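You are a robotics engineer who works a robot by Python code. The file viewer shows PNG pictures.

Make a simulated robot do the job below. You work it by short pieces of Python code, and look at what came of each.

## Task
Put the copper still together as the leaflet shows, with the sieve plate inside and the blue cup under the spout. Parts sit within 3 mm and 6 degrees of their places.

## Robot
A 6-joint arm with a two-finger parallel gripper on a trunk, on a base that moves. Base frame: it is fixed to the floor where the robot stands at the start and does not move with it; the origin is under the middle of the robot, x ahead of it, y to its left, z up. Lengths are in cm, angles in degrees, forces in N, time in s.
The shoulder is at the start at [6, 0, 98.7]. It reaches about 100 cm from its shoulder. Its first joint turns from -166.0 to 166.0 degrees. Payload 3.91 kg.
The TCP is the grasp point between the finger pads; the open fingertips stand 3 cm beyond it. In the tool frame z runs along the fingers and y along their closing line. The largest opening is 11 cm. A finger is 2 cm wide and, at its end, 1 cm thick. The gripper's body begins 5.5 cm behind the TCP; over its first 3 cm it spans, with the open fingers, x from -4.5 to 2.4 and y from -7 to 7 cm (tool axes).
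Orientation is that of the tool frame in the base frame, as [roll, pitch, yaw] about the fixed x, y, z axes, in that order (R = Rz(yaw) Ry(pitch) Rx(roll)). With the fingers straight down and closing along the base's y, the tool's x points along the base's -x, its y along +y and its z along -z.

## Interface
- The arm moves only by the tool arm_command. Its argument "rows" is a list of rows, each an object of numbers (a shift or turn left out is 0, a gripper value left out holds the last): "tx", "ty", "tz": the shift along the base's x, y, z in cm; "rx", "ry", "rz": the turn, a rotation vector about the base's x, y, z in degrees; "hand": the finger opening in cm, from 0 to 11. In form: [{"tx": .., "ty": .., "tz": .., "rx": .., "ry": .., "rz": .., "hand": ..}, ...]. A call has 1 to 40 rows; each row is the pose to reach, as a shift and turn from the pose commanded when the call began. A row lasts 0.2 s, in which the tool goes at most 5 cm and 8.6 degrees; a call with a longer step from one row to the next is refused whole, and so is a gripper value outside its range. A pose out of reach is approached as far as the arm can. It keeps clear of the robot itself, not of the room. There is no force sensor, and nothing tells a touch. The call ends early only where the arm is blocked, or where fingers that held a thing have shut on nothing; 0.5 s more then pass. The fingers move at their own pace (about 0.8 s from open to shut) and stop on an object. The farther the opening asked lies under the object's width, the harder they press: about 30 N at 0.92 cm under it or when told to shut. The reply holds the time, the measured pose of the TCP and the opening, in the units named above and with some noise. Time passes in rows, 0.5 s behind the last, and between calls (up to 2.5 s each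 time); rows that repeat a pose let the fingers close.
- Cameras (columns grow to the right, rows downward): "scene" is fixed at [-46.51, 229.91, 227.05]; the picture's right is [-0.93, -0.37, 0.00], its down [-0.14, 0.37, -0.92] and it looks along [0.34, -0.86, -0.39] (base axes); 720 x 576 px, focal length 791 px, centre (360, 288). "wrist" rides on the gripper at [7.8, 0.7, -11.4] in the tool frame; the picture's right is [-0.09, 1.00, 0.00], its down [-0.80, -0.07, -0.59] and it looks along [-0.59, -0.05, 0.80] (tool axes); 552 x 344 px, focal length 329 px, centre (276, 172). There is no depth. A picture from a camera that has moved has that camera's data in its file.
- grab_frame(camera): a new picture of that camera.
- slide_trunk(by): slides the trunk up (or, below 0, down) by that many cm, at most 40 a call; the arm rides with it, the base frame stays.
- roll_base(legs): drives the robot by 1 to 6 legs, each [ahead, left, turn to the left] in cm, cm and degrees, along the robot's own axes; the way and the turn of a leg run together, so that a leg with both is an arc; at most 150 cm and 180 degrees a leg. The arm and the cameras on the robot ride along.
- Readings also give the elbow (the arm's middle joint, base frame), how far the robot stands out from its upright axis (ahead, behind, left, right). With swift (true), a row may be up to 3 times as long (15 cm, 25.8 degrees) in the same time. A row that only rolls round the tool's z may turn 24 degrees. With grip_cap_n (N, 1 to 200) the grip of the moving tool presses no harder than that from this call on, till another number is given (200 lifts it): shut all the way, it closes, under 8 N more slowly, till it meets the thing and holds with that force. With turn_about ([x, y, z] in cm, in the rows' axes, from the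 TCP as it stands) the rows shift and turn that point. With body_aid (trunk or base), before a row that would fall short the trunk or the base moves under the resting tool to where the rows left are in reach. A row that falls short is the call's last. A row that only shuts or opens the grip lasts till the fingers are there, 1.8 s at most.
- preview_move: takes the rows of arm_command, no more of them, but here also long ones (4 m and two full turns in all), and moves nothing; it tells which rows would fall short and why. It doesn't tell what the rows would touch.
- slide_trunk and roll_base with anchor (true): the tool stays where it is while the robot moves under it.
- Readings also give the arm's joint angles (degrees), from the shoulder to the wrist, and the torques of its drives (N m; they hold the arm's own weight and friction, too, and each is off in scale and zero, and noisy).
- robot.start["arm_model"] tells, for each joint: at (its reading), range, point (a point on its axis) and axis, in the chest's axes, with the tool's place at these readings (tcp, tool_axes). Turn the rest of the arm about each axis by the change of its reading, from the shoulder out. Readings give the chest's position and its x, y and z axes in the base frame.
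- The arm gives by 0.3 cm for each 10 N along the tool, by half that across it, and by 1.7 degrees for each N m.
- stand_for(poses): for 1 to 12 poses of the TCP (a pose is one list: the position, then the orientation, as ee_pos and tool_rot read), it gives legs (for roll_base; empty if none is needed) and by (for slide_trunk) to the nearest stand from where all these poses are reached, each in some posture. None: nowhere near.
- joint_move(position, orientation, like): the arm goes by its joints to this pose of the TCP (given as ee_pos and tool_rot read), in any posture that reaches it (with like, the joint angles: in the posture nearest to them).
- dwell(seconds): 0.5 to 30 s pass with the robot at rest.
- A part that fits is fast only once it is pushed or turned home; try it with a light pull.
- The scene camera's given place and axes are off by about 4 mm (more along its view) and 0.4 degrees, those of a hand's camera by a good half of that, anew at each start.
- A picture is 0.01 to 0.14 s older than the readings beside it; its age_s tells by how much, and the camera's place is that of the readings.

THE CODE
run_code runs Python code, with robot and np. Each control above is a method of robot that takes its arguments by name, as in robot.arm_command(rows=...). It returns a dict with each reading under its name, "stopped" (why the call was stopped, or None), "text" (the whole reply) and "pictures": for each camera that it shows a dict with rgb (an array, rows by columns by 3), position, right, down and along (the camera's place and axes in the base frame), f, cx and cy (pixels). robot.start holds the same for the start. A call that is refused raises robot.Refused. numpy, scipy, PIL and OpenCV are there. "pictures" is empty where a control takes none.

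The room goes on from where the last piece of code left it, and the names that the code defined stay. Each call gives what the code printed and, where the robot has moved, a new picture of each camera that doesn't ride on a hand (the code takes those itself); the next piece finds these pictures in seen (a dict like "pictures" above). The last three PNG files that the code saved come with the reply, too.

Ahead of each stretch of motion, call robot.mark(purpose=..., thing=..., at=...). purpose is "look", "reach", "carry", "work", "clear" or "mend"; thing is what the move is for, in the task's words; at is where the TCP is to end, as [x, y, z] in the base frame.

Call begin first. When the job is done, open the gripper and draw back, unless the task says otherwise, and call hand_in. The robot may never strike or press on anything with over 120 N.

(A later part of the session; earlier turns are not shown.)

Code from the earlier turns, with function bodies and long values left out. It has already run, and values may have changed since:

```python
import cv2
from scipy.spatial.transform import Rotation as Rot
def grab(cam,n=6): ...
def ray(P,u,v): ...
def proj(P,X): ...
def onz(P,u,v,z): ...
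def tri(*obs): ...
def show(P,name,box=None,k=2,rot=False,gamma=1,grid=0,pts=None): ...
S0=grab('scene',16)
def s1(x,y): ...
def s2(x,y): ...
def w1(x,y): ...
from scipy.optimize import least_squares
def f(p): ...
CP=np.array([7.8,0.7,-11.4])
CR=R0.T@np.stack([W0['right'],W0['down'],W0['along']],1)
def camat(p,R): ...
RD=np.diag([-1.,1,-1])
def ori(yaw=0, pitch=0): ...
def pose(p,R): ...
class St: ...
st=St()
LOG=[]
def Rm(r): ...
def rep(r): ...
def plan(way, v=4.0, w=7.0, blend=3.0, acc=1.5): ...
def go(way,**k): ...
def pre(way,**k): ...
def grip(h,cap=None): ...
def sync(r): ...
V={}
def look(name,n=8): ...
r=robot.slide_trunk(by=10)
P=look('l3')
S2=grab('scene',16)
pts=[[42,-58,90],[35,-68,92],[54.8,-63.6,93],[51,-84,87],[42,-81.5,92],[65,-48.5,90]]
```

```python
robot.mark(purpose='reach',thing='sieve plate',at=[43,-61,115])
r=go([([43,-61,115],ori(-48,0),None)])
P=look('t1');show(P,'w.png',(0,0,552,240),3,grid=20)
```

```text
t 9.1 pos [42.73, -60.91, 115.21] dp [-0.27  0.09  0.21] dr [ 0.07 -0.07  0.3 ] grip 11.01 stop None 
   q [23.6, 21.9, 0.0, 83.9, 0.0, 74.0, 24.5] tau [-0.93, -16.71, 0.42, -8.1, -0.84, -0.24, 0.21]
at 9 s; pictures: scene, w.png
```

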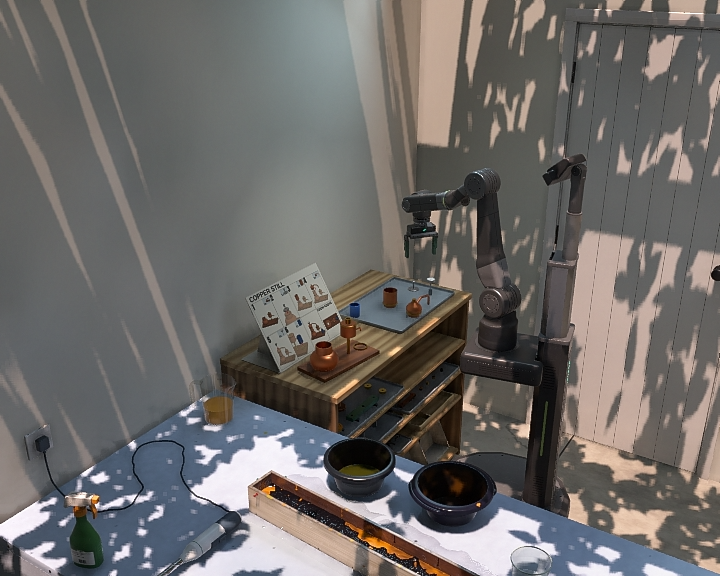

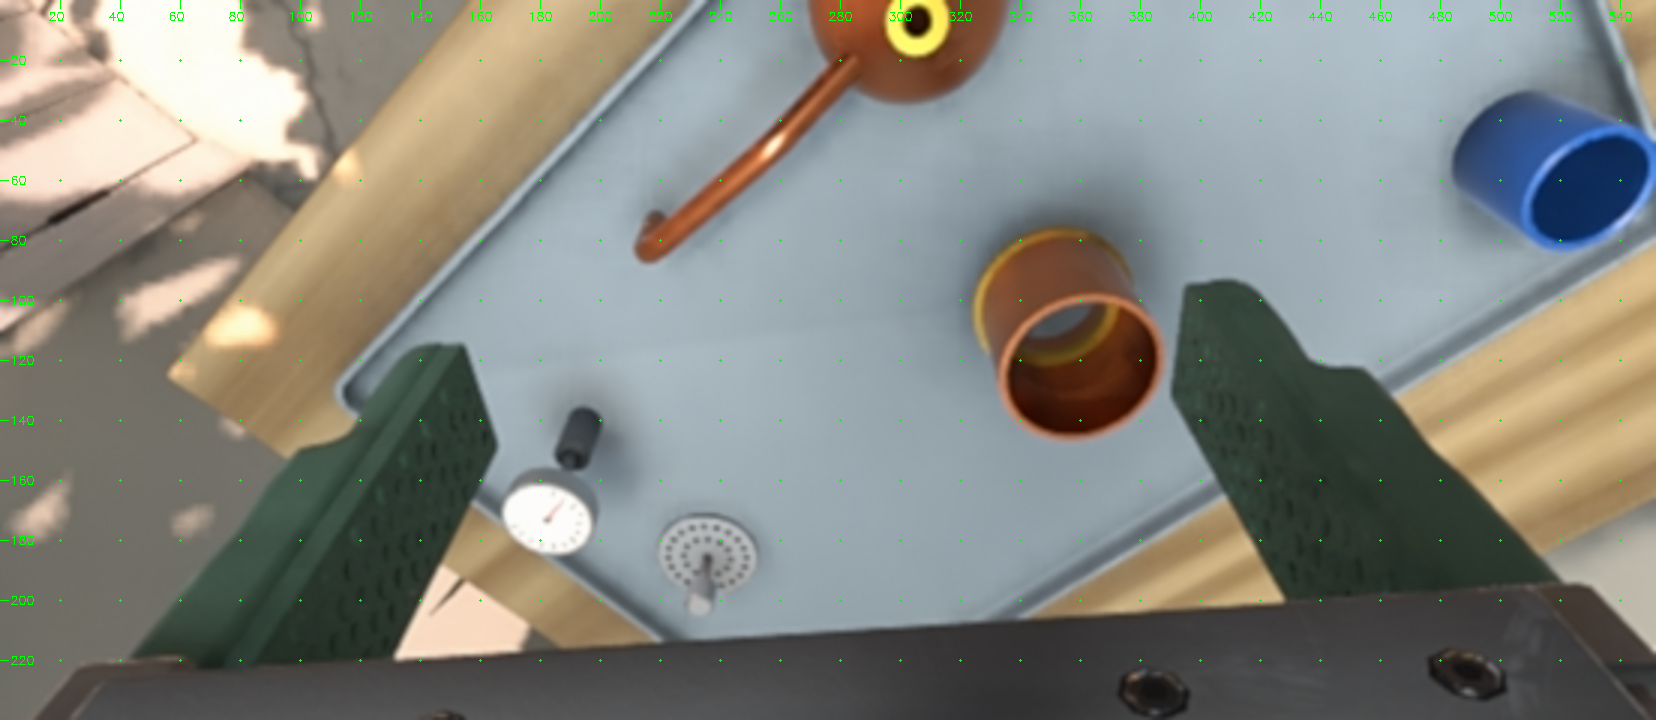

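```python
st.p=st.p+[-0.25,0.09,0.2];st.R=Rot.from_euler('z',0.2,degrees=True).as_matrix()@st.R
T1=V['t1']
def t1(x,y): return (T1,x/3,y/3)
for n,a,b in [('col',s2(553,299),t1(1081,366)),('headtop',s2(790,391),t1(917,20)),('pipe end',s2(934,446),t1(656,222)),('dial',s2(959,190),t1(547,520)),('sieve',s2(786,290),t1(707,555)),('knob',s2(789,214),t1(700,606)),('cup',s2(200,443),t1(1590,190))]:
    print(n,*tri(a,b))
TC=dict(position=CP,right=CR[:,0],down=CR[:,1],along=CR[:,2],f=328.8,cx=276.,cy=172.)
for uv in [(464,345),(498,447),(1186,286),(1171,394)]:
    print(onz(TC,uv[0]/3,uv[1]/3,3))
for n,P in V.items(): print(n,P['mR'].T@(P['position']-P['mp']),Rot.from_matrix(P['mR'].T@np.stack([P['right'],P['down'],P['along']],1)@CR.T).as_rotvec(degrees=True))
show(S2,'s2.png',(340,265,450,330),13,grid=10);show(T1,'w.png',(155,125,265,215),11,grid=10)
```

```text
col [ 55.22 -62.9   94.06] [array([-1.35, -0.85]), array([-4.88, -3.93])]
headtop [ 43.08 -57.91  93.55] [array([-1.54, -0.32]), array([-6.54, -3.46])]
pipe end [ 40.65 -71.3   85.66] [array([-1.53, -0.01]), array([-5.22, -1.75])]
dial [ 43.15 -82.41  92.96] [array([-1.53,  0.08]), array([-5.5 , -1.14])]
sieve [ 51.88 -84.72  86.11] [array([-1.8 , -0.46]), array([-4.87, -2.39])]
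knob [ 51.97 -84.92  89.79] [array([-1.94, -0.56]), array([-5.5 , -2.86])]
cup [ 65.32 -47.86  92.14] [array([-1.19, -1.2 ]), array([-5.39, -4.61])]
[ 1.14 -5.81  3.  ]
[-0.81 -5.81  3.  ]
[1.16 5.63 3.  ]
[-0.75  5.63  3.  ]
w0 [  7.71   0.62 -11.43] [-0. -0.  0.]
l1 [  7.68   0.59 -11.37] [-0.22 -0.09  0.01]
l2 [  7.85   0.76 -11.5 ] [-0.2  -0.17  0.08]
l3 [  7.67   0.64 -11.5 ] [-0.25 -0.29 -0.14]
t1 [  7.61   0.69 -11.46] [-0.05 -0.16  0.06]
at 9 s; pictures: s2.png, w.png
```

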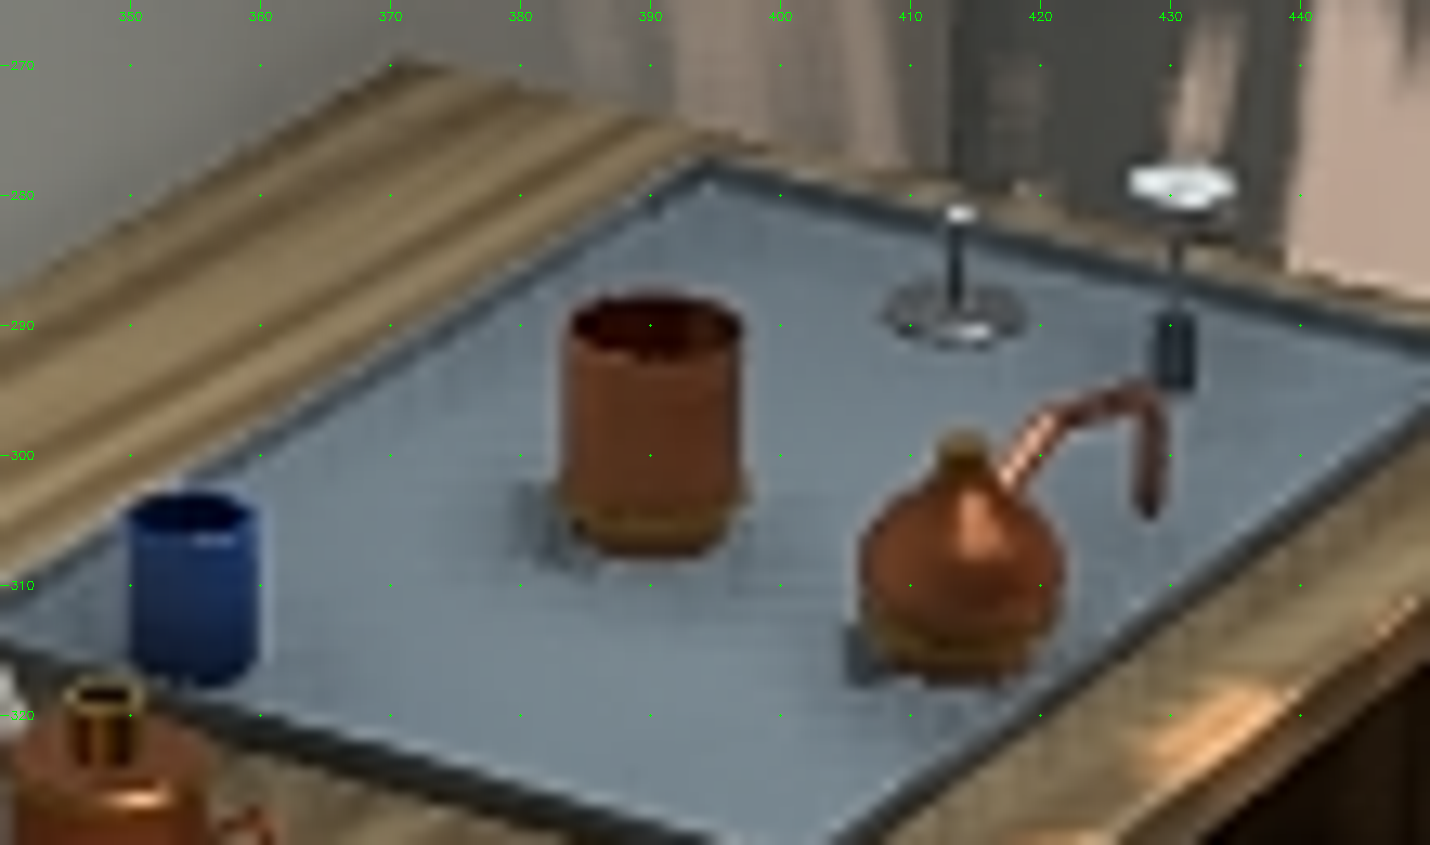

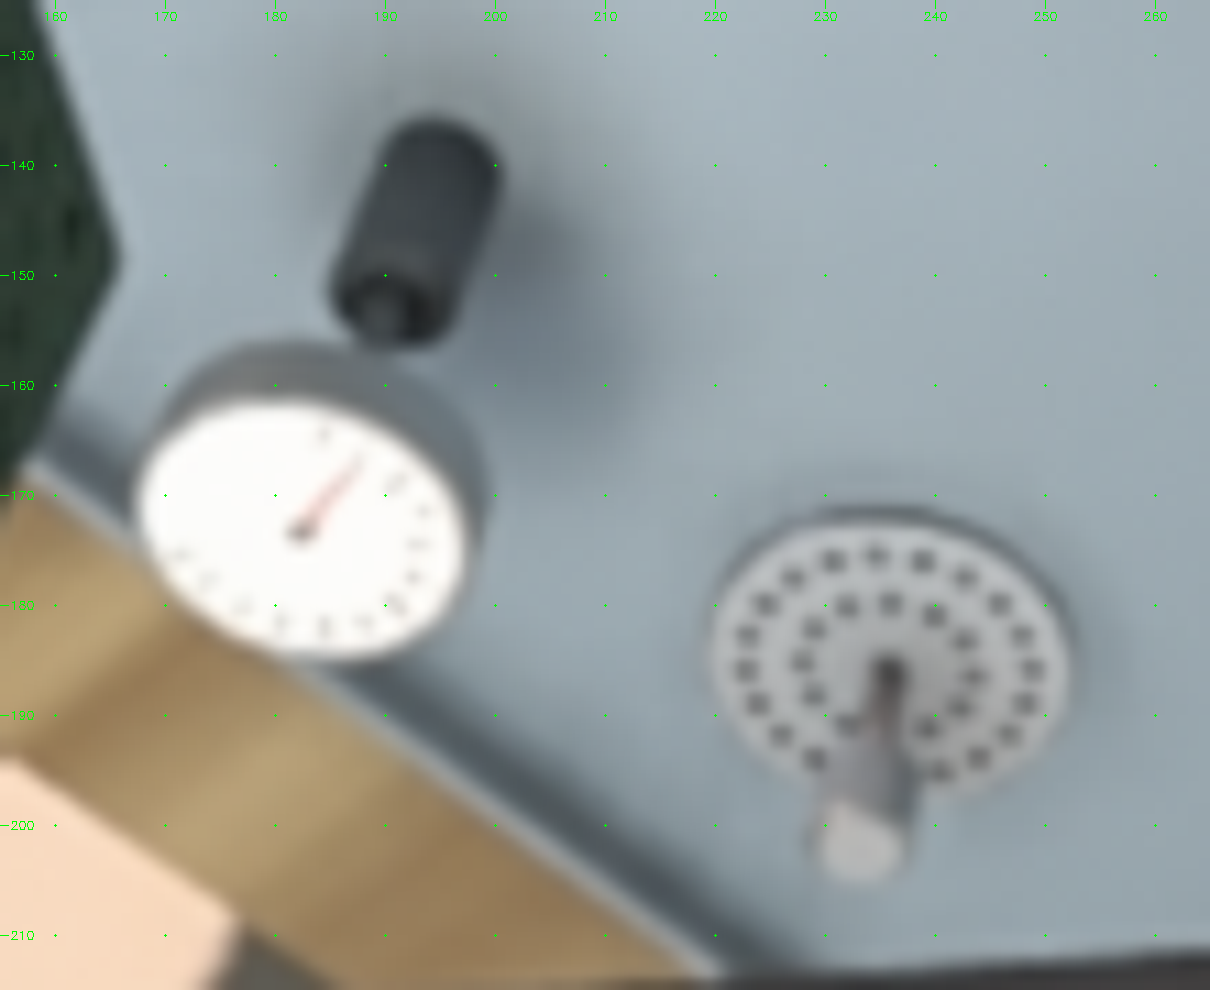

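```python
robot.mark(purpose='reach',thing='sieve plate',at=[51.4,-84.9,100])
r=go([([51.4,-84.9,100],ori(-12,0),4.5)])
P=look('s1');show(P,'w.png',(0,0,552,240),3,grid=20);show(P,'w2.png',(190,0,360,160),7,grid=10)
```

```text
t 12.1 pos [51.65, -85.03, 99.88] dp [ 0.25 -0.13 -0.12] dr [ 0.15 -0.24 -0.2 ] grip 4.46 stop None 
   q [40.0, 57.7, 0.0, 49.2, 0.2, 72.9, -27.5] tau [-0.34, -30.36, 0.51, -7.93, -0.87, -0.21, 0.19]
at 12 s; pictures: scene, w.png, w2.png
```

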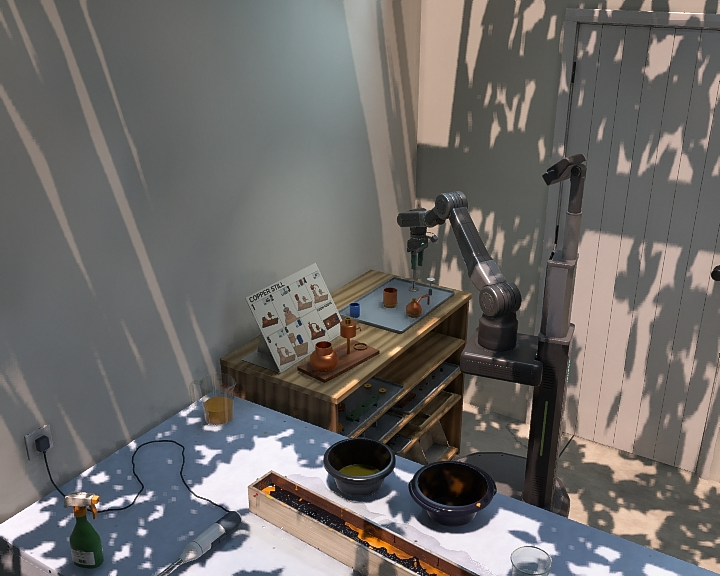

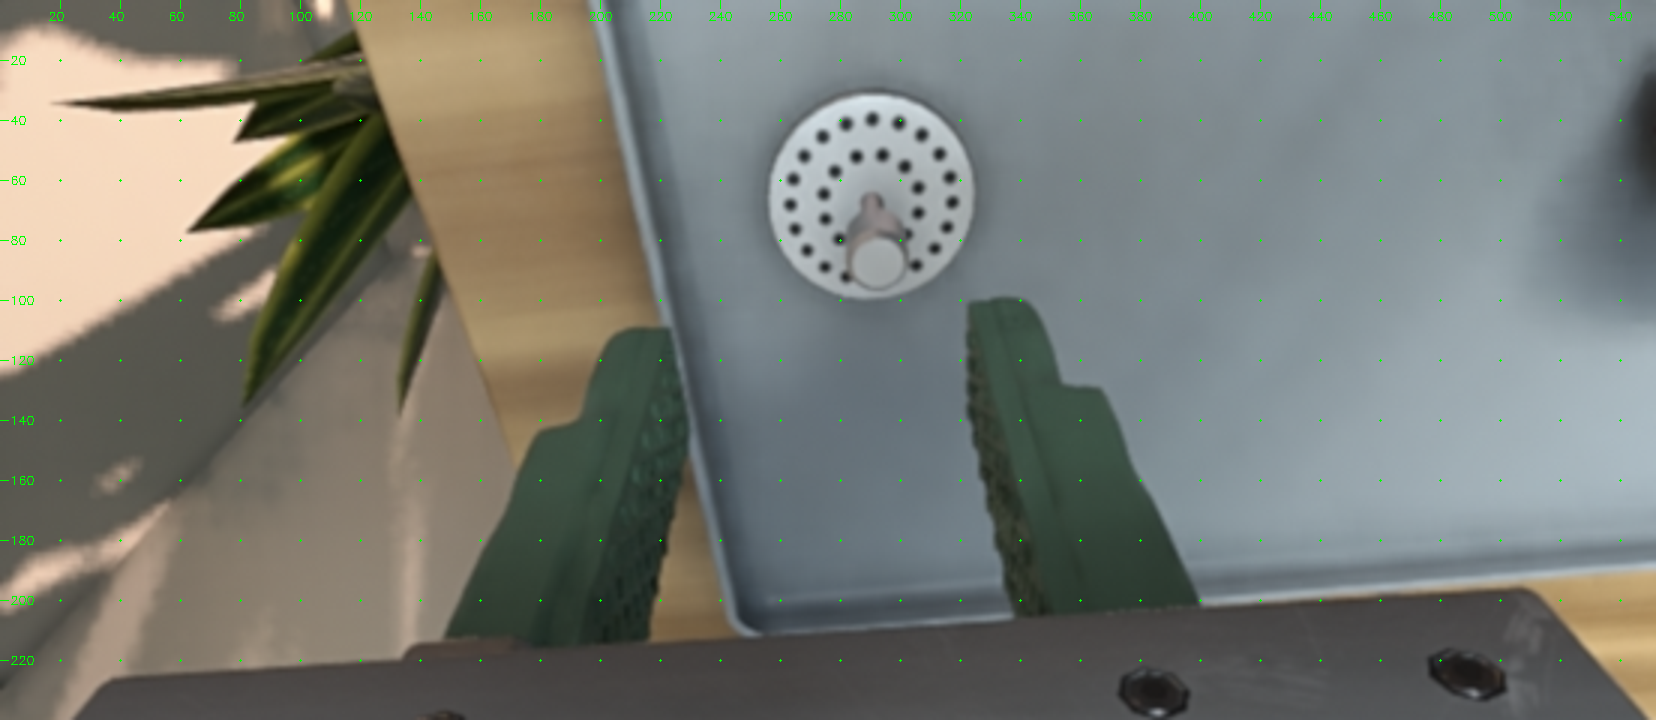

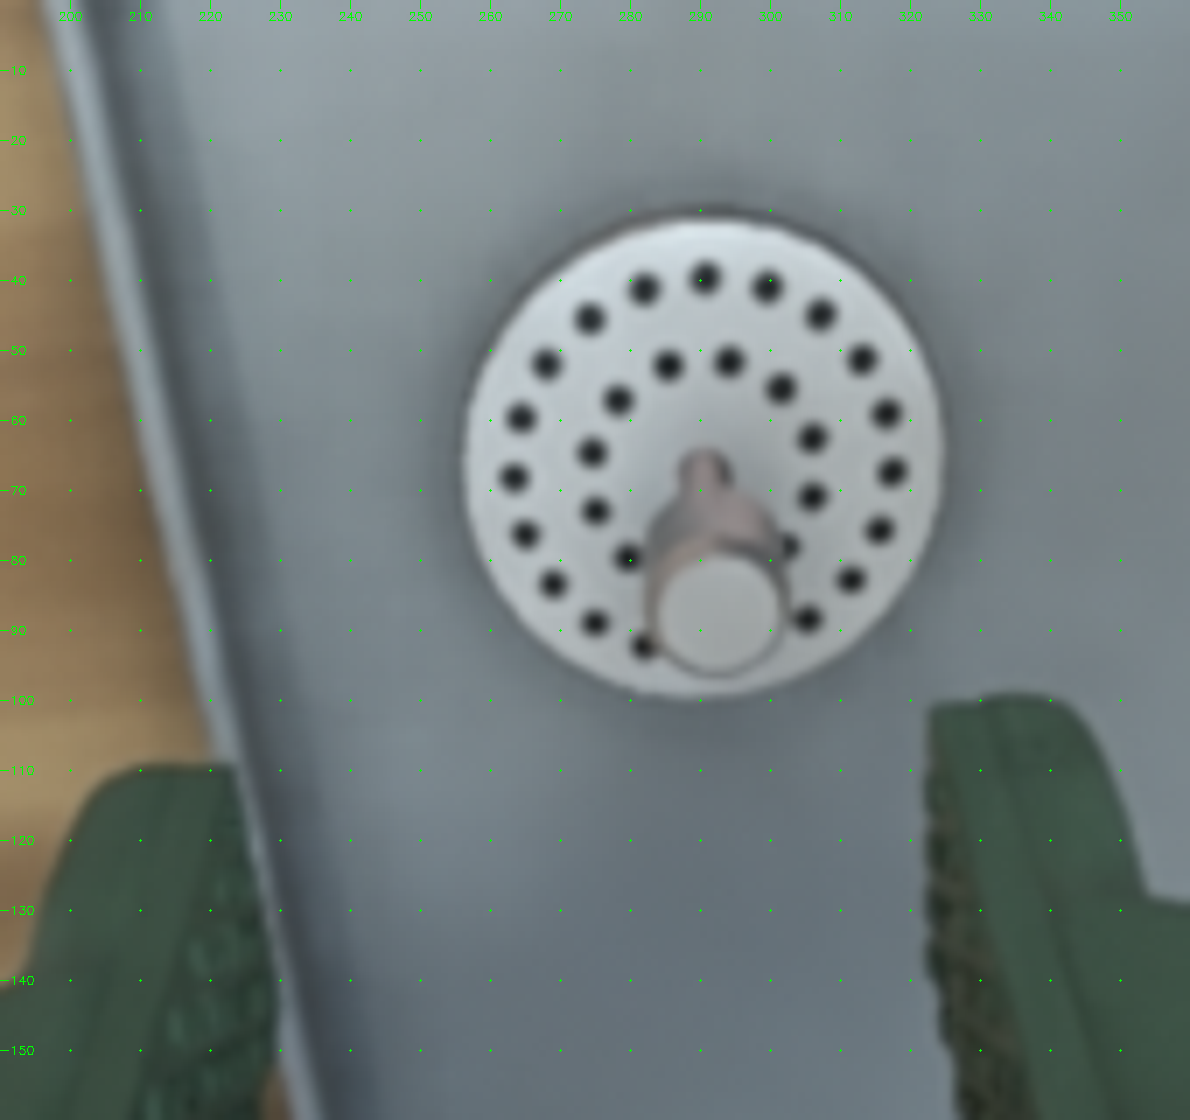

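```python
AM=robot.start['arm_model']
def fk(q,r):
    p=np.array(AM['tcp']);R=np.array(AM['tool_axes']).T
    for i in range(6,-1,-1):
        a=np.array(AM['axis'][i])
        if not a.any(): continue
        M=Rot.from_rotvec(a/np.linalg.norm(a)*(q[i]-AM['at'][i]),degrees=True).as_matrix();c=np.array(AM['point'][i]);p=c+M@(p-c);R=M@R
    C=np.array(r['chest axes']).T
    return np.array(r['chest position'])+C@p,C@R
for p,R,r in LOG:
    a,b=fk(r['joint angles'],r);print(p,np.array(r['ee_pos'])-p,a-p,Rot.from_matrix(b@R.T).as_rotvec(degrees=True),r['chest position'],r['chest axes'][0],r['robot x, y, heading'])
for n,P in V.items(): print(n,P['position']-P['cR']@CP-P['cp'],Rot.from_matrix(np.stack([P['right'],P['down'],P['along']],1)@CR.T@P['cR'].T).as_rotvec(degrees=True))
S1w=V['s1']
print(tri((S1w,190+704/7,474/7),(T1,155+889/11,125+669/11)))
print(tri((S1w,190+720/7,613/7),(T1,155+860/11,125+850/11)))
for uv in [(238,766),(930,704)]: print(onz(TC,190+uv[0]/7,uv[1]/7,3))
```

```text
[ 55.  -3. 116.] [ 0.04 -0.04  0.01] [ 0.09 -0.18  0.08] [0.18 0.2  0.29] [0.09, -0.01, 98.76] [1.0, 0.0, -0.0005] [-0.16, 0.04, -0.1]
[ 53.28 -40.12 115.93] [0. 0. 0.] [-0.05  0.08  0.03] [ 0.08  0.01 -0.  ] [-1.76, -37.39, 98.72] [1.0, 0.0078, -0.0005] [-1.32, -37.16, 0.3]
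[ 53.4  -40.08 125.77] [0. 0. 0.] [-0.08  0.03  0.07] [ 0.02 -0.2   0.13] [-1.76, -37.3, 108.64] [1.0, 0.0078, -0.0005] [-1.32, -37.17, 0.3]
[ 43. -61. 115.] [-0.27  0.09  0.21] [-0.26 -0.03  0.38] [-0.03 -0.17  0.35] [-1.82, -37.47, 108.75] [1.0, 0.0078, -0.0006] [-1.32, -37.17, 0.3]
[ 51.4 -84.9 100. ] [ 0.25 -0.13 -0.12] [ 0.11 -0.05  0.07] [ 0.12 -0.22 -0.11] [-1.8, -37.52, 108.76] [1.0, 0.0078, -0.0013] [-1.32, -37.17, 0.3]
w0 [ 0.09 -0.1   0.03] [ 0.1 -0.  -0. ]
l1 [ 0.17 -0.24  0.11] [0.38 0.18 0.39]
l2 [-0.09  0.07  0.06] [ 0.2  -0.19  0.03]
l3 [ 0.06 -0.06  0.15] [ 0.12 -0.3   0.24]
t1 [-0.2  -0.09  0.27] [-0.02 -0.22  0.24]
s1 [ 0.23 -0.09  0.02] [ 0.27 -0.18 -0.26]
(array([ 52.47, -84.05,  87.09]), [array([0.1 , 0.38]), array([-0.13, -0.12])])
(array([ 52.47, -84.05,  90.9 ]), [array([0.07, 0.33]), array([-0.1, -0.1])])
[ 1.14 -2.42  3.  ]
[1.19 2.28 3.  ]
at 12 s; pictures: none, as the robot has not moved
```

```python
from scipy.ndimage import map_coordinates,gaussian_filter
for n,i in (('l1',0),('l2',1),('l3',2),('t1',3),('s1',4)): V[n]['r']=LOG[i][2]
V['w0']['r']=robot.start
def look(name,n=8):
    P=grab('wrist',n);P['cp']=st.p.copy();P['cR']=st.R.copy();P['mp']=np.array(st.last['ee_pos']);P['mR']=Rm(st.last);P['r']=LOG[-1][2];V[name]=P;return P
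def CM(P): return Rot.from_matrix(np.stack([P['right'],P['down'],P['along']],1)).as_matrix()
CR=Rot.from_matrix([P['mR'].T@CM(P) for P in V.values()]).mean().as_matrix();CP=np.array([7.76,0.68,-11.43])
def mk(pos,C,f=328.8,cx=276.,cy=172.): return dict(position=pos,right=C[:,0],down=C[:,1],along=C[:,2],f=f,cx=cx,cy=cy)
def rv(v): return cv2.Rodrigues(np.radians(np.array(v,float)))[0]
def toolraw(n):
    P=V[n]
    if 'tp' not in P:
        R=Rot.from_matrix([P['mR'],CM(P)@CR.T]).mean().as_matrix();P['tR']=R;P['tp']=(P['mp']+P['position']-R@CP)/2
    return P['tp'],P['tR']
X={'mount':np.zeros(6),'scene':np.zeros(6)};OBS={};PRI={}
def tool(n,X=X):
    p,R=toolraw(n);d=X.get('v_'+n,np.zeros(6));return p+d[:3],rv(d[3:])@R
def cam(n,X=X):
    if n=='S':
        d=X['scene'];return mk(S0['position']+d[:3],rv(d[3:])@SM,791.3,360.,288.)
    m=X['mount'];cp=CP+CR@m[:3];cr=CR@rv(m[3:])
    if n=='T': return mk(cp,cr)
    p,R=tool(n,X);return mk(p+R@cp,R@cr)
SM=CM(S0)
def circ(c,a=None):
    a=np.radians(np.arange(0,360,5)) if a is None else a
    return np.stack([c[0]+c[3]*np.cos(a),c[1]+c[3]*np.sin(a),c[2]+0*a],1)
def cres(C,c,uv):
    d=C['along']+np.outer((uv[:,0]-C['cx'])/C['f'],C['right'])+np.outer((uv[:,1]-C['cy'])/C['f'],C['down'])
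    Q=C['position']+d*((c[2]-C['position'][2])/d[:,2])[:,None];a=np.arctan2(Q[:,1]-c[1],Q[:,0]-c[0])
    p=proj(C,circ(c,a));t=proj(C,circ(c,a+.01))-p;t/=np.linalg.norm(t,axis=1)[:,None];e=uv-p
    return e[:,0]*t[:,1]-e[:,1]*t[:,0]
def edges(img,C,c,w=2.5,mode=0,keep=None,thr=3,step=5):
    # mode 0: any colour edge; +1 brighter outward; -1 darker outward; 2 bright ridge
    a=np.radians(np.arange(0,360,step));p=proj(C,circ(c,a));t=proj(C,circ(c,a+.01))-p;t/=np.linalg.norm(t,axis=1)[:,None]
    nn=np.stack([t[:,1],-t[:,0]],1);nn*=np.sign(((p-p.mean(0))*nn).sum(1))[:,None];s=np.arange(-w,w+.01,.05);out=[]
    im=[gaussian_filter(img[...,k],.5) for k in range(3)]
    from scipy.ndimage import spline_filter
    im=[spline_filter(i) for i in im]
    for pi,ni in zip(p,nn):
        if not(2<pi[0]<img.shape[1]-2 and 2<pi[1]<img.shape[0]-2) or (keep and not keep(*pi)): continue
        def sm(o): q=pi+np.outer(s+o,ni);return np.stack([map_coordinates(i,[q[:,1]-.5,q[:,0]-.5],order=3,prefilter=False,mode='mirror') for i in im],1)
        g=sm(.5)-sm(-.5)
        sc=np.linalg.norm(g,axis=1) if mode==0 else (2*sm(0)-sm(1.5)-sm(-1.5)).mean(1) if mode==2 else mode*g.mean(1)
        j=sc.argmax()
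        if 0<j<len(s)-1 and sc[j]>thr: out.append(pi+s[j]*ni)
    return np.array(out)
def fitc(C,uv,c,free=(0,1,3)):
    c=np.array(c,float);free=list(free)
    def f(x): cc=c.copy();cc[free]=x;return cres(C,cc,uv)
    o=least_squares(f,c[free],loss='soft_l1',f_scale=.3);c[free]=o.x;return c,o.fun
def trace(img,C,clicks,z,**k):
    clicks=np.array(clicks,float);Q=np.array([onz(C,u,v,z) for u,v in clicks]);c=np.r_[Q.mean(0),np.linalg.norm(Q-Q.mean(0),axis=1).mean()]
    c,_=fitc(C,clicks,c);return refine(img,C,c,**k)
def refine(img,C,c,**k):
    for it in range(2):
        uv=edges(img,C,c,**k);c,e=fitc(C,uv,c);k['w']=min(k.get('w',2.5),1.5)
    uv=uv[abs(e)<max(.4,3*np.median(abs(e)))];c,e=fitc(C,uv,c);print('  circle',c,len(uv),'rms %.2f'%e.std());return uv,c
def addc(n,name,uv,fn=None,sig=.25):
    fn=fn or (lambda X:X[name]);wt=1/(sig*np.sqrt(max(len(uv)/8,1)))
    if n in V: X.setdefault('v_'+n,np.zeros(6))
    OBS[n,name]=lambda X,C:cres(C(n),fn(X),uv)*wt
def addp(n,name,uv,fn=None,sig=.4):
    fn=fn or (lambda X:X[name][:3])
    if n in V: X.setdefault('v_'+n,np.zeros(6))
    OBS[n,name]=lambda X,C:(proj(C(n),fn(X))-uv)/sig
def solve(pr=()):
    ks=list(X);ix=np.cumsum([0]+[len(X[k]) for k in ks])
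    def un(x): return {k:x[ix[i]:ix[i+1]] for i,k in enumerate(ks)}
    def parts(x):
        Y=un(x);cc={}
        def C(n):
            n=n.split(':')[0]
            if n not in cc: cc[n]=cam(n,Y)
            return cc[n]
        r={k:f(Y,C) for k,f in OBS.items()};r.update({k:np.atleast_1d(f(Y)) for k,f in PRI.items()})
        r['mount']=Y['mount']/[.25,.25,.45,.25,.25,.25];r['scene']=Y['scene']/[.6,.8,.6,.4,.4,.4]
        r.update({k:Y[k]/[.07,.07,.07,.08,.08,.08] for k in ks if k[:2]=='v_'});return r
    o=least_squares(lambda x:np.concatenate(list(parts(x).values())),np.concatenate([X[k] for k in ks]),loss='soft_l1',f_scale=2,max_nfev=15)
    X.update(un(o.x));sd=un(np.sqrt(np.diag(np.linalg.pinv(o.jac.T@o.jac))))
    print('cost %.1f'%o.cost,len(o.fun),'big:',{k:round(float(abs(v).max()),1) for k,v in parts(o.x).items() if abs(v).max()>2.2})
    for k in ('mount',)+tuple(pr): print(k,X[k],'+-',sd[k])
X['tip']=np.array([0,.93,3.,0.]);PRI['tip']=lambda X:(X['tip']-[0,.93,3,0])/[.2,.2,.3,.1]
for i,(uv,sx,y) in enumerate([((464/3,345/3),1,-5.5),((498/3,447/3),-1,-5.5),((1186/3,286/3),1,5.5),((1171/3,394/3),-1,5.5),((190+238/7,766/7),1,-2.24),((190+930/7,704/7),1,2.24)]):
    addp('T','tip%d'%i,uv,lambda X,sx=sx,y=y:np.array([X['tip'][0]+sx*X['tip'][1],y+np.sign(y)*X['tip'][3],X['tip'][2]]),.6)
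X['sieve']=np.array([52.47,-84.05,87.09,2.5]);X['knob']=np.array([90.9])
uv,c=refine(V['s1']['rgb'],cam('s1'),X['sieve'],mode=-1);addc('s1','sieve',uv,sig=.4)
uv,c=refine(V['t1']['rgb'],cam('t1'),X['sieve'],mode=-1,keep=lambda u,v:not(227<u<241 and v>190));addc('t1','sieve',uv,sig=.5)
addp('s1','sievec',(190+703.5/7,474.5/7),lambda X:X['sieve'][:3],.3);addp('t1','sievec',(155+889/11,125+669/11),lambda X:X['sieve'][:3],.3)
kf=lambda X:np.r_[X['sieve'][:2],X['knob']]
addp('s1','knob',(190+720/7,613/7),kf);addp('t1','knob',(155+860/11,125+850/11),kf)
def s3(x,y): return (340+x/13,265+y/13)
addp('S','knob',s3(958,213),kf);addp('S','sieve',s3(956,313))
for n,a,b in [('col',s3(654,323),t1(1081,366)),('htop',s3(962,441),t1(917,20)),('dial',s3(1182,185),(T1,155+302/11,125+531/11)),('cup',s3(191,512),t1(1590,190))]:
    X[n]=tri((S0,*a),b)[0];addp('S',n,a)
    if n in('htop','dial'): addp('t1',n,b[1:])
X['col']=np.r_[X['col'],2.7];X['cup']=np.r_[X['cup'],1.9]
uv,c=trace(T1['rgb'],cam('t1'),np.array([(1002,380),(1090,297),(1160,355),(1070,436)])/3,94.5,mode=2);addc('t1','col',uv)
uv,c=trace(T1['rgb'],cam('t1'),np.array([(1527,210),(1615,131),(1650,165),(1565,246)])/3,92.5,mode=2);addc('t1','cup',uv)
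uv,c=trace(V['l2']['rgb'],cam('l2'),np.array([(584,52),(635,12),(696,62),(645,104)])/3,92.5,mode=2);addc('l2','cup',uv)
for n,a,b in [('ring',s1(962,731),None),('rim',s1(669,717),None),('c1',s1(1115,768),w1(310,157)),('c2',s1(678,1001),w1(1177,374)),('c3',s1(459,902),w1(1084,675))]:
    addp('S',n,a[1:],sig=.6)
    if b: X[n]=tri(a,b)[0];addp('w0',n,b[1:],sig=.7)
X['ring']=np.array([52.2,-20.6,88.5,2.6]);X['rim']=np.array([58.7,-1.4,97.3,2.7])
uv,c=trace(V['w0']['rgb'],cam('w0'),np.array([(331,355),(390,311),(483,395),(428,444)])/4,88.5,mode=2);addc('w0','ring',uv)
uv,c=trace(V['w0']['rgb'],cam('w0'),np.array([(842,612),(925,548),(1017,625),(935,692)])/4,97.3,mode=2);addc('w0','rim',uv)
# leaflet grid crossings
for n,obs in {'g1':[('l1',(552-1563/3,240-374/3)),('l2',(1027/3,241/3)),('l3',(999/3,50/3))],'g2':[('l1',(552-1305/3,240-377/3)),('l2',(1290/3,244/3)),('l3',(1236/3,53/3))],'g3':[('l1',(552-1053/3,240-380/3)),('l2',(1547/3,247/3)),('l3',(1468/3,57/3))]}.items():
    X[n]=tri(*[(cam(v),*uv) for v,uv in obs])[0]
    for v,uv in obs: addp(v,n,uv,sig=.5)
solve([k for k in X if k!='mount'])
```

```text
circle [ 52.48 -84.09  87.09   2.54] 72 rms 0.09
  circle [ 52.45 -83.91  87.09   2.51] 60 rms 0.16
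  circle [ 55.89 -62.86  94.5    2.87] 72 rms 0.23
  circle [ 65.87 -47.77  92.5    1.97] 61 rms 0.31
  circle [ 65.55 -47.7   92.5    1.96] 52 rms 0.19
  circle [ 52.63 -20.09  88.5    2.55] 72 rms 0.08
  circle [58.98 -1.23 97.3   2.89] 61 rms 0.15
cost 28.3 572 big: {('t1', 'dial'): 4.3}
mount [ 0.07 -0.02  0.37  0.16 -0.06  0.02] +- [0.05 0.16 0.16 0.16 0.15 0.09]
scene [-0.23 -0.3  -0.09 -0.09  0.03  0.33] +- [0.57 0.78 0.57 0.12 0.23 0.11]
tip [0.18 0.94 2.85 0.04] +- [0.14 0.02 0.19 0.03]
sieve [ 52.58 -84.08  86.64   2.54] +- [0.14 0.08 0.26 0.02]
knob [90.46] +- [0.24]
v_s1 [-0.07  0.   -0.04  0.    0.02  0.  ] +- [0.07 0.07 0.07 0.08 0.08 0.08]
v_t1 [ 0.02 -0.02  0.02 -0.02  0.01  0.01] +- [0.06 0.06 0.07 0.08 0.08 0.08]
col [ 56.07 -62.99  94.06   2.87] +- [0.2  0.11 0.31 0.02]
htop [ 43.68 -57.7   94.02] +- [0.14 0.1  0.3 ]
dial [ 43.51 -81.3   93.78] +- [0.19 0.33 0.41]
cup [ 66.21 -47.81  91.88   1.98] +- [0.22 0.08 0.23 0.01]
v_l2 [ 0.07  0.01  0.02 -0.02 -0.02  0.01] +- [0.07 0.06 0.06 0.08 0.08 0.08]
c1 [ 45.13 -20.73  87.22] +- [0.21 0.38 0.52]
v_w0 [ 0.01 -0.01  0.01 -0.01 -0.    0.01] +- [0.07 0.07 0.07 0.08 0.08 0.08]
c2 [55.11  7.58 87.62] +- [0.23 0.16 0.38]
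c3 [68.2   2.9  87.59] +- [0.29 0.19 0.4 ]
ring [ 52.69 -20.06  88.21   2.55] +- [0.24 0.35 0.51 0.03]
rim [59.3  -1.29 96.62  2.92] +- [0.26 0.14 0.39 0.03]
g1 [ 71.3  -34.51  98.28] +- [0.19 0.09 0.22]
v_l1 [-0.01 -0.01 -0.01  0.02  0.   -0.02] +- [0.07 0.07 0.06 0.08 0.08 0.08]
v_l3 [-0.04  0.01 -0.01  0.01  0.03  0.02] +- [0.07 0.06 0.06 0.07 0.07 0.08]
g2 [ 73.37 -24.73  98.32] +- [0.18 0.1  0.21]
g3 [ 75.43 -14.85  98.4 ] +- [0.18 0.11 0.21]
at 12 s; pictures: none, as the robot has not moved
```

```python
solve(['sieve','knob','dial','tip'])
g=np.r_[X['sieve'][:2],X['knob'][0]+0.65]
robot.mark(purpose='reach',thing='sieve plate',at=g.tolist())
OFF=np.array([0.15,-0.08,-0.03])
st.p=st.p+OFF
r=go([(g+[0,0,4],None,None),(g,None,None)],v=3,acc=1.2)
P=look('s2');print(proj(cam('s2'),kf(X)));show(P,'w.png',(190,40,370,220),6,grid=10,pts=proj(cam('s2'),circ(X['sieve'])))
uv,c=refine(P['rgb'],cam('s2'),X['sieve'],mode=-1,w=5,keep=lambda u,v:v<98 or 238<u<315);addc('s2','sieve',uv,sig=.4)
p,R=tool('s2');print('in tool',R.T@(c[:3]-p))
```

```text
cost 21.4 572 big: {}
mount [0.05 0.01 0.48 0.17 0.03 0.06] +- [0.05 0.15 0.16 0.16 0.15 0.09]
sieve [ 52.69 -84.09  86.58   2.54] +- [0.14 0.08 0.26 0.02]
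knob [90.41] +- [0.24]
dial [ 43.73 -80.97  93.97] +- [0.15 0.31 0.41]
tip [0.1  0.94 2.92 0.04] +- [0.13 0.02 0.19 0.03]
t 13.8 pos [52.56, -84.14, 91.17] dp [-0.13 -0.05  0.11] dr [ 0.15 -0.24 -0.2 ] grip 4.46 stop None 
   q [38.9, 64.2, 0.0, 51.6, 0.2, 64.0, -26.3] tau [-0.36, -31.53, 0.83, -7.51, -0.8, -0.18, 0.08]
[274.47 152.16]
Traceback (most recent call last):
  File "code13", line 58, in refine
    uv=edges(img,C,c,**k);c,e=fitc(C,uv,c);k['w']=min(k.get('w',2.5),1.5)
                              ~~~~^^^^^^^^
  File "code13", line 52, in fitc
    o=least_squares(f,c[free],loss='soft_l1',f_scale=.3);c[free]=o.x;return c,o.fun
  File "code13", line 51, in f
    def f(x): cc=c.copy();cc[free]=x;return cres(C,cc,uv)
                                            ~~~~^^^^^^^^^
  File "code13", line 30, in cres
    d=C['along']+np.outer((uv[:,0]-C['cx'])/C['f'],C['right'])+np.outer((uv[:,1]-C['cy'])/C['f'],C['down'])
                           ~~^^^^^
IndexError: too many indices for array: array is 1-dimensional, but 2 were indexed
at 14 s; pictures: scene, w.png
```

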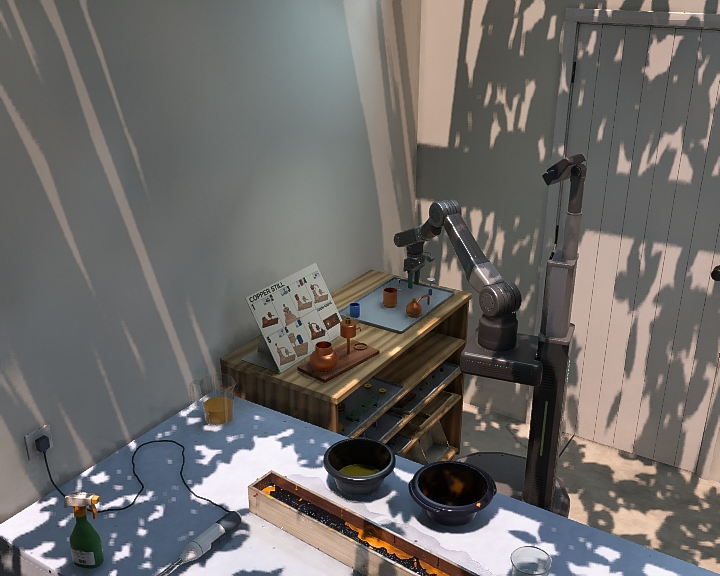

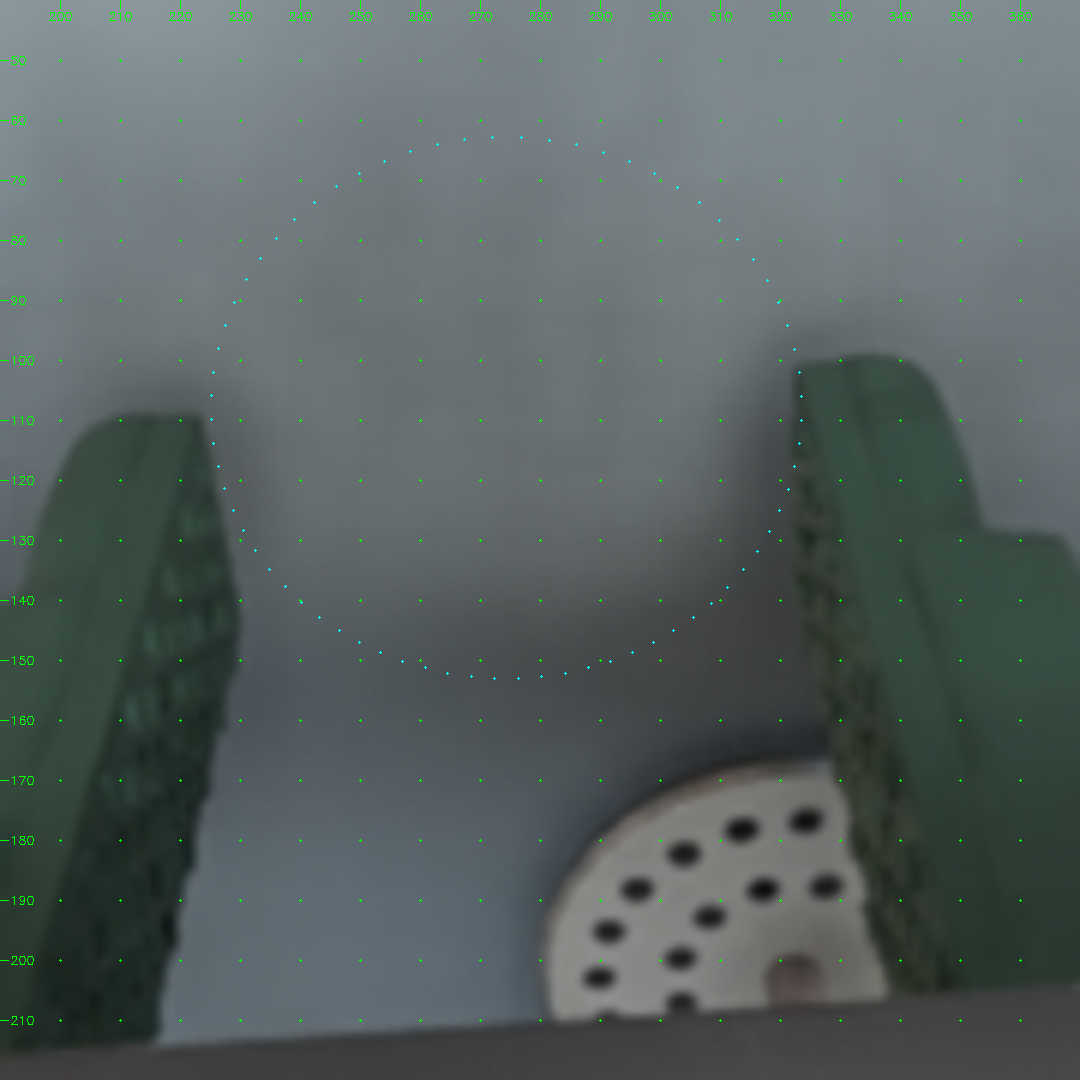

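```python
S3=grab('scene',12);show(S3,'s2.png',(340,255,450,330),12,grid=10)
P=look('s2b');show(P,'w.png',(0,0,552,344),3,grid=20,gamma=.8)
print(onz(cam('s2'),322.3,204,86.58));print(LOG[-1][2]['text'])
```

```text
[ 59.7  -83.11  86.58]
time_s: 13.8
ee_pos: [52.56, -84.14, 91.17]
tool_rot: [179.8, 0.2, 167.8]
grip_width: 4.46
joint angles: [38.9, 64.2, 0.0, 51.6, 0.2, 64.0, -26.3]
joint torques: [-0.36, -31.53, 0.83, -7.51, -0.8, -0.18, 0.08]
elbow: [32.51, -60.26, 132.0]
joints allow a turn about the tool's z of: [190.0, -140.0]
trunk travel left (down, up): [-50.2, 3.8]
robot x, y, heading: [-1.32, -37.17, 0.3]
stands out: [63.7, 28.0, 28.0, 53.1]
chest position: [-1.79, -37.52, 108.76]
chest axes: [[1.0, 0.0078, -0.0014], [-0.0078, 1.0, 0.0017], [0.0014, -0.0017, 1.0]]
at 14 s; pictures: s2.png, w.png
```

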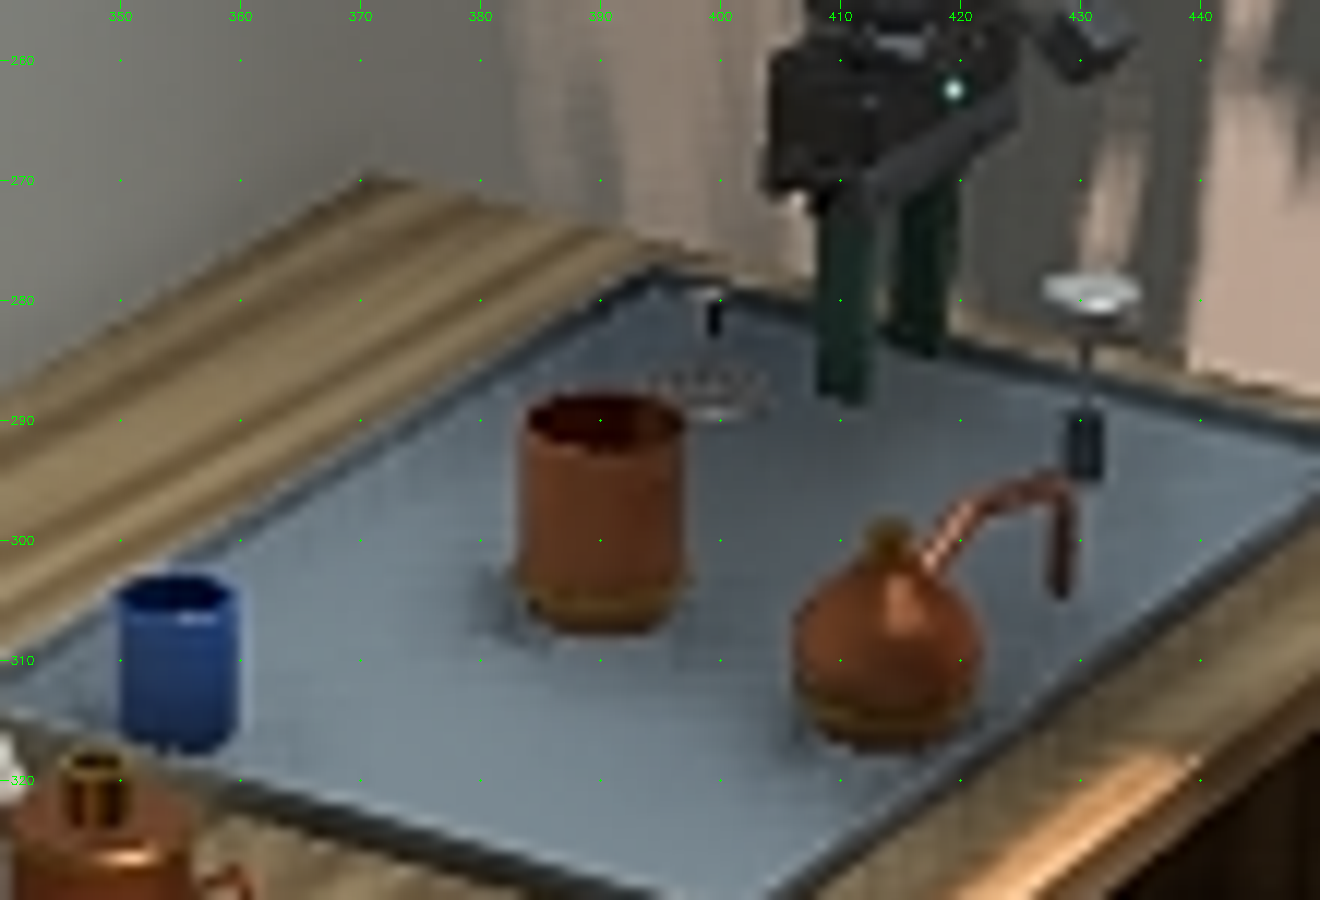

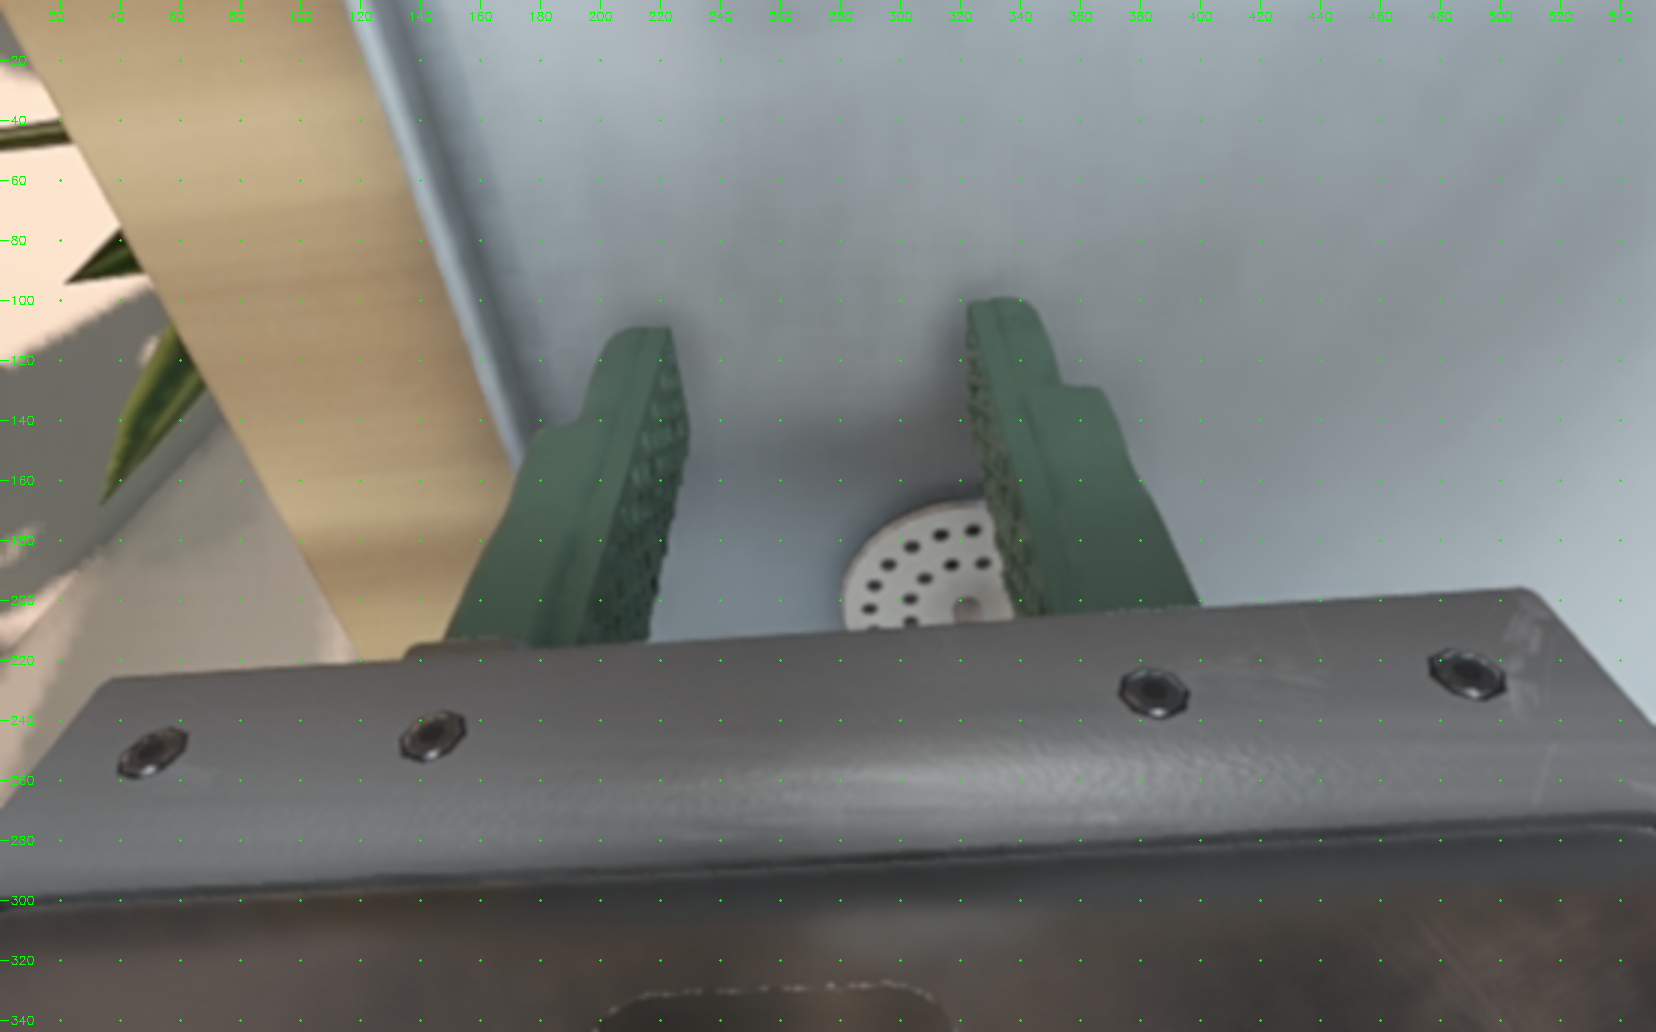

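```python
X['sv2']=np.array([59.7,-83.11]);sf=lambda X:np.r_[X['sv2'],X['sieve'][2:]]
uv,c=refine(V['s2']['rgb'],cam('s2'),sf(X),mode=-1,w=3,keep=lambda u,v:v<207 and u<325);addc('s2','sv2',uv,sf,sig=.6)
addp('s2','sv2c',(322.3,203.5),lambda X:sf(X)[:3],.6)
p,R=tool('s2');d=np.r_[np.array([59.68,-83.1])-p[:2],0];g=st.p+d;fw=np.array([np.cos(np.radians(-12)),np.sin(np.radians(-12)),0])
robot.mark(purpose='mend',thing='sieve plate',at=g.tolist())
r=go([(g-4.5*fw+[0,0,.6],None,None),(g,None,None)],v=2.5,acc=1.,blend=1.5)
P=look('s3');print(proj(cam('s3'),np.r_[X['sv2'],X['knob']]));show(P,'w.png',(190,40,370,220),6,grid=10,pts=proj(cam('s3'),circ(sf(X))))
```

```text
circle [ 59.45 -83.15  86.58   2.48] 13 rms 0.10
t 15.6 pos [59.77, -83.13, 91.02] dp [-0.    0.01 -0.04] dr [ 0.15 -0.24 -0.2 ] grip 4.46 stop None 
   q [34.8, 70.3, 0.0, 38.2, 0.2, 71.3, -22.2] tau [-0.15, -33.16, 0.73, -7.83, -0.87, -0.23, 0.11]
[274.34 150.06]
at 16 s; pictures: scene, w.png
```

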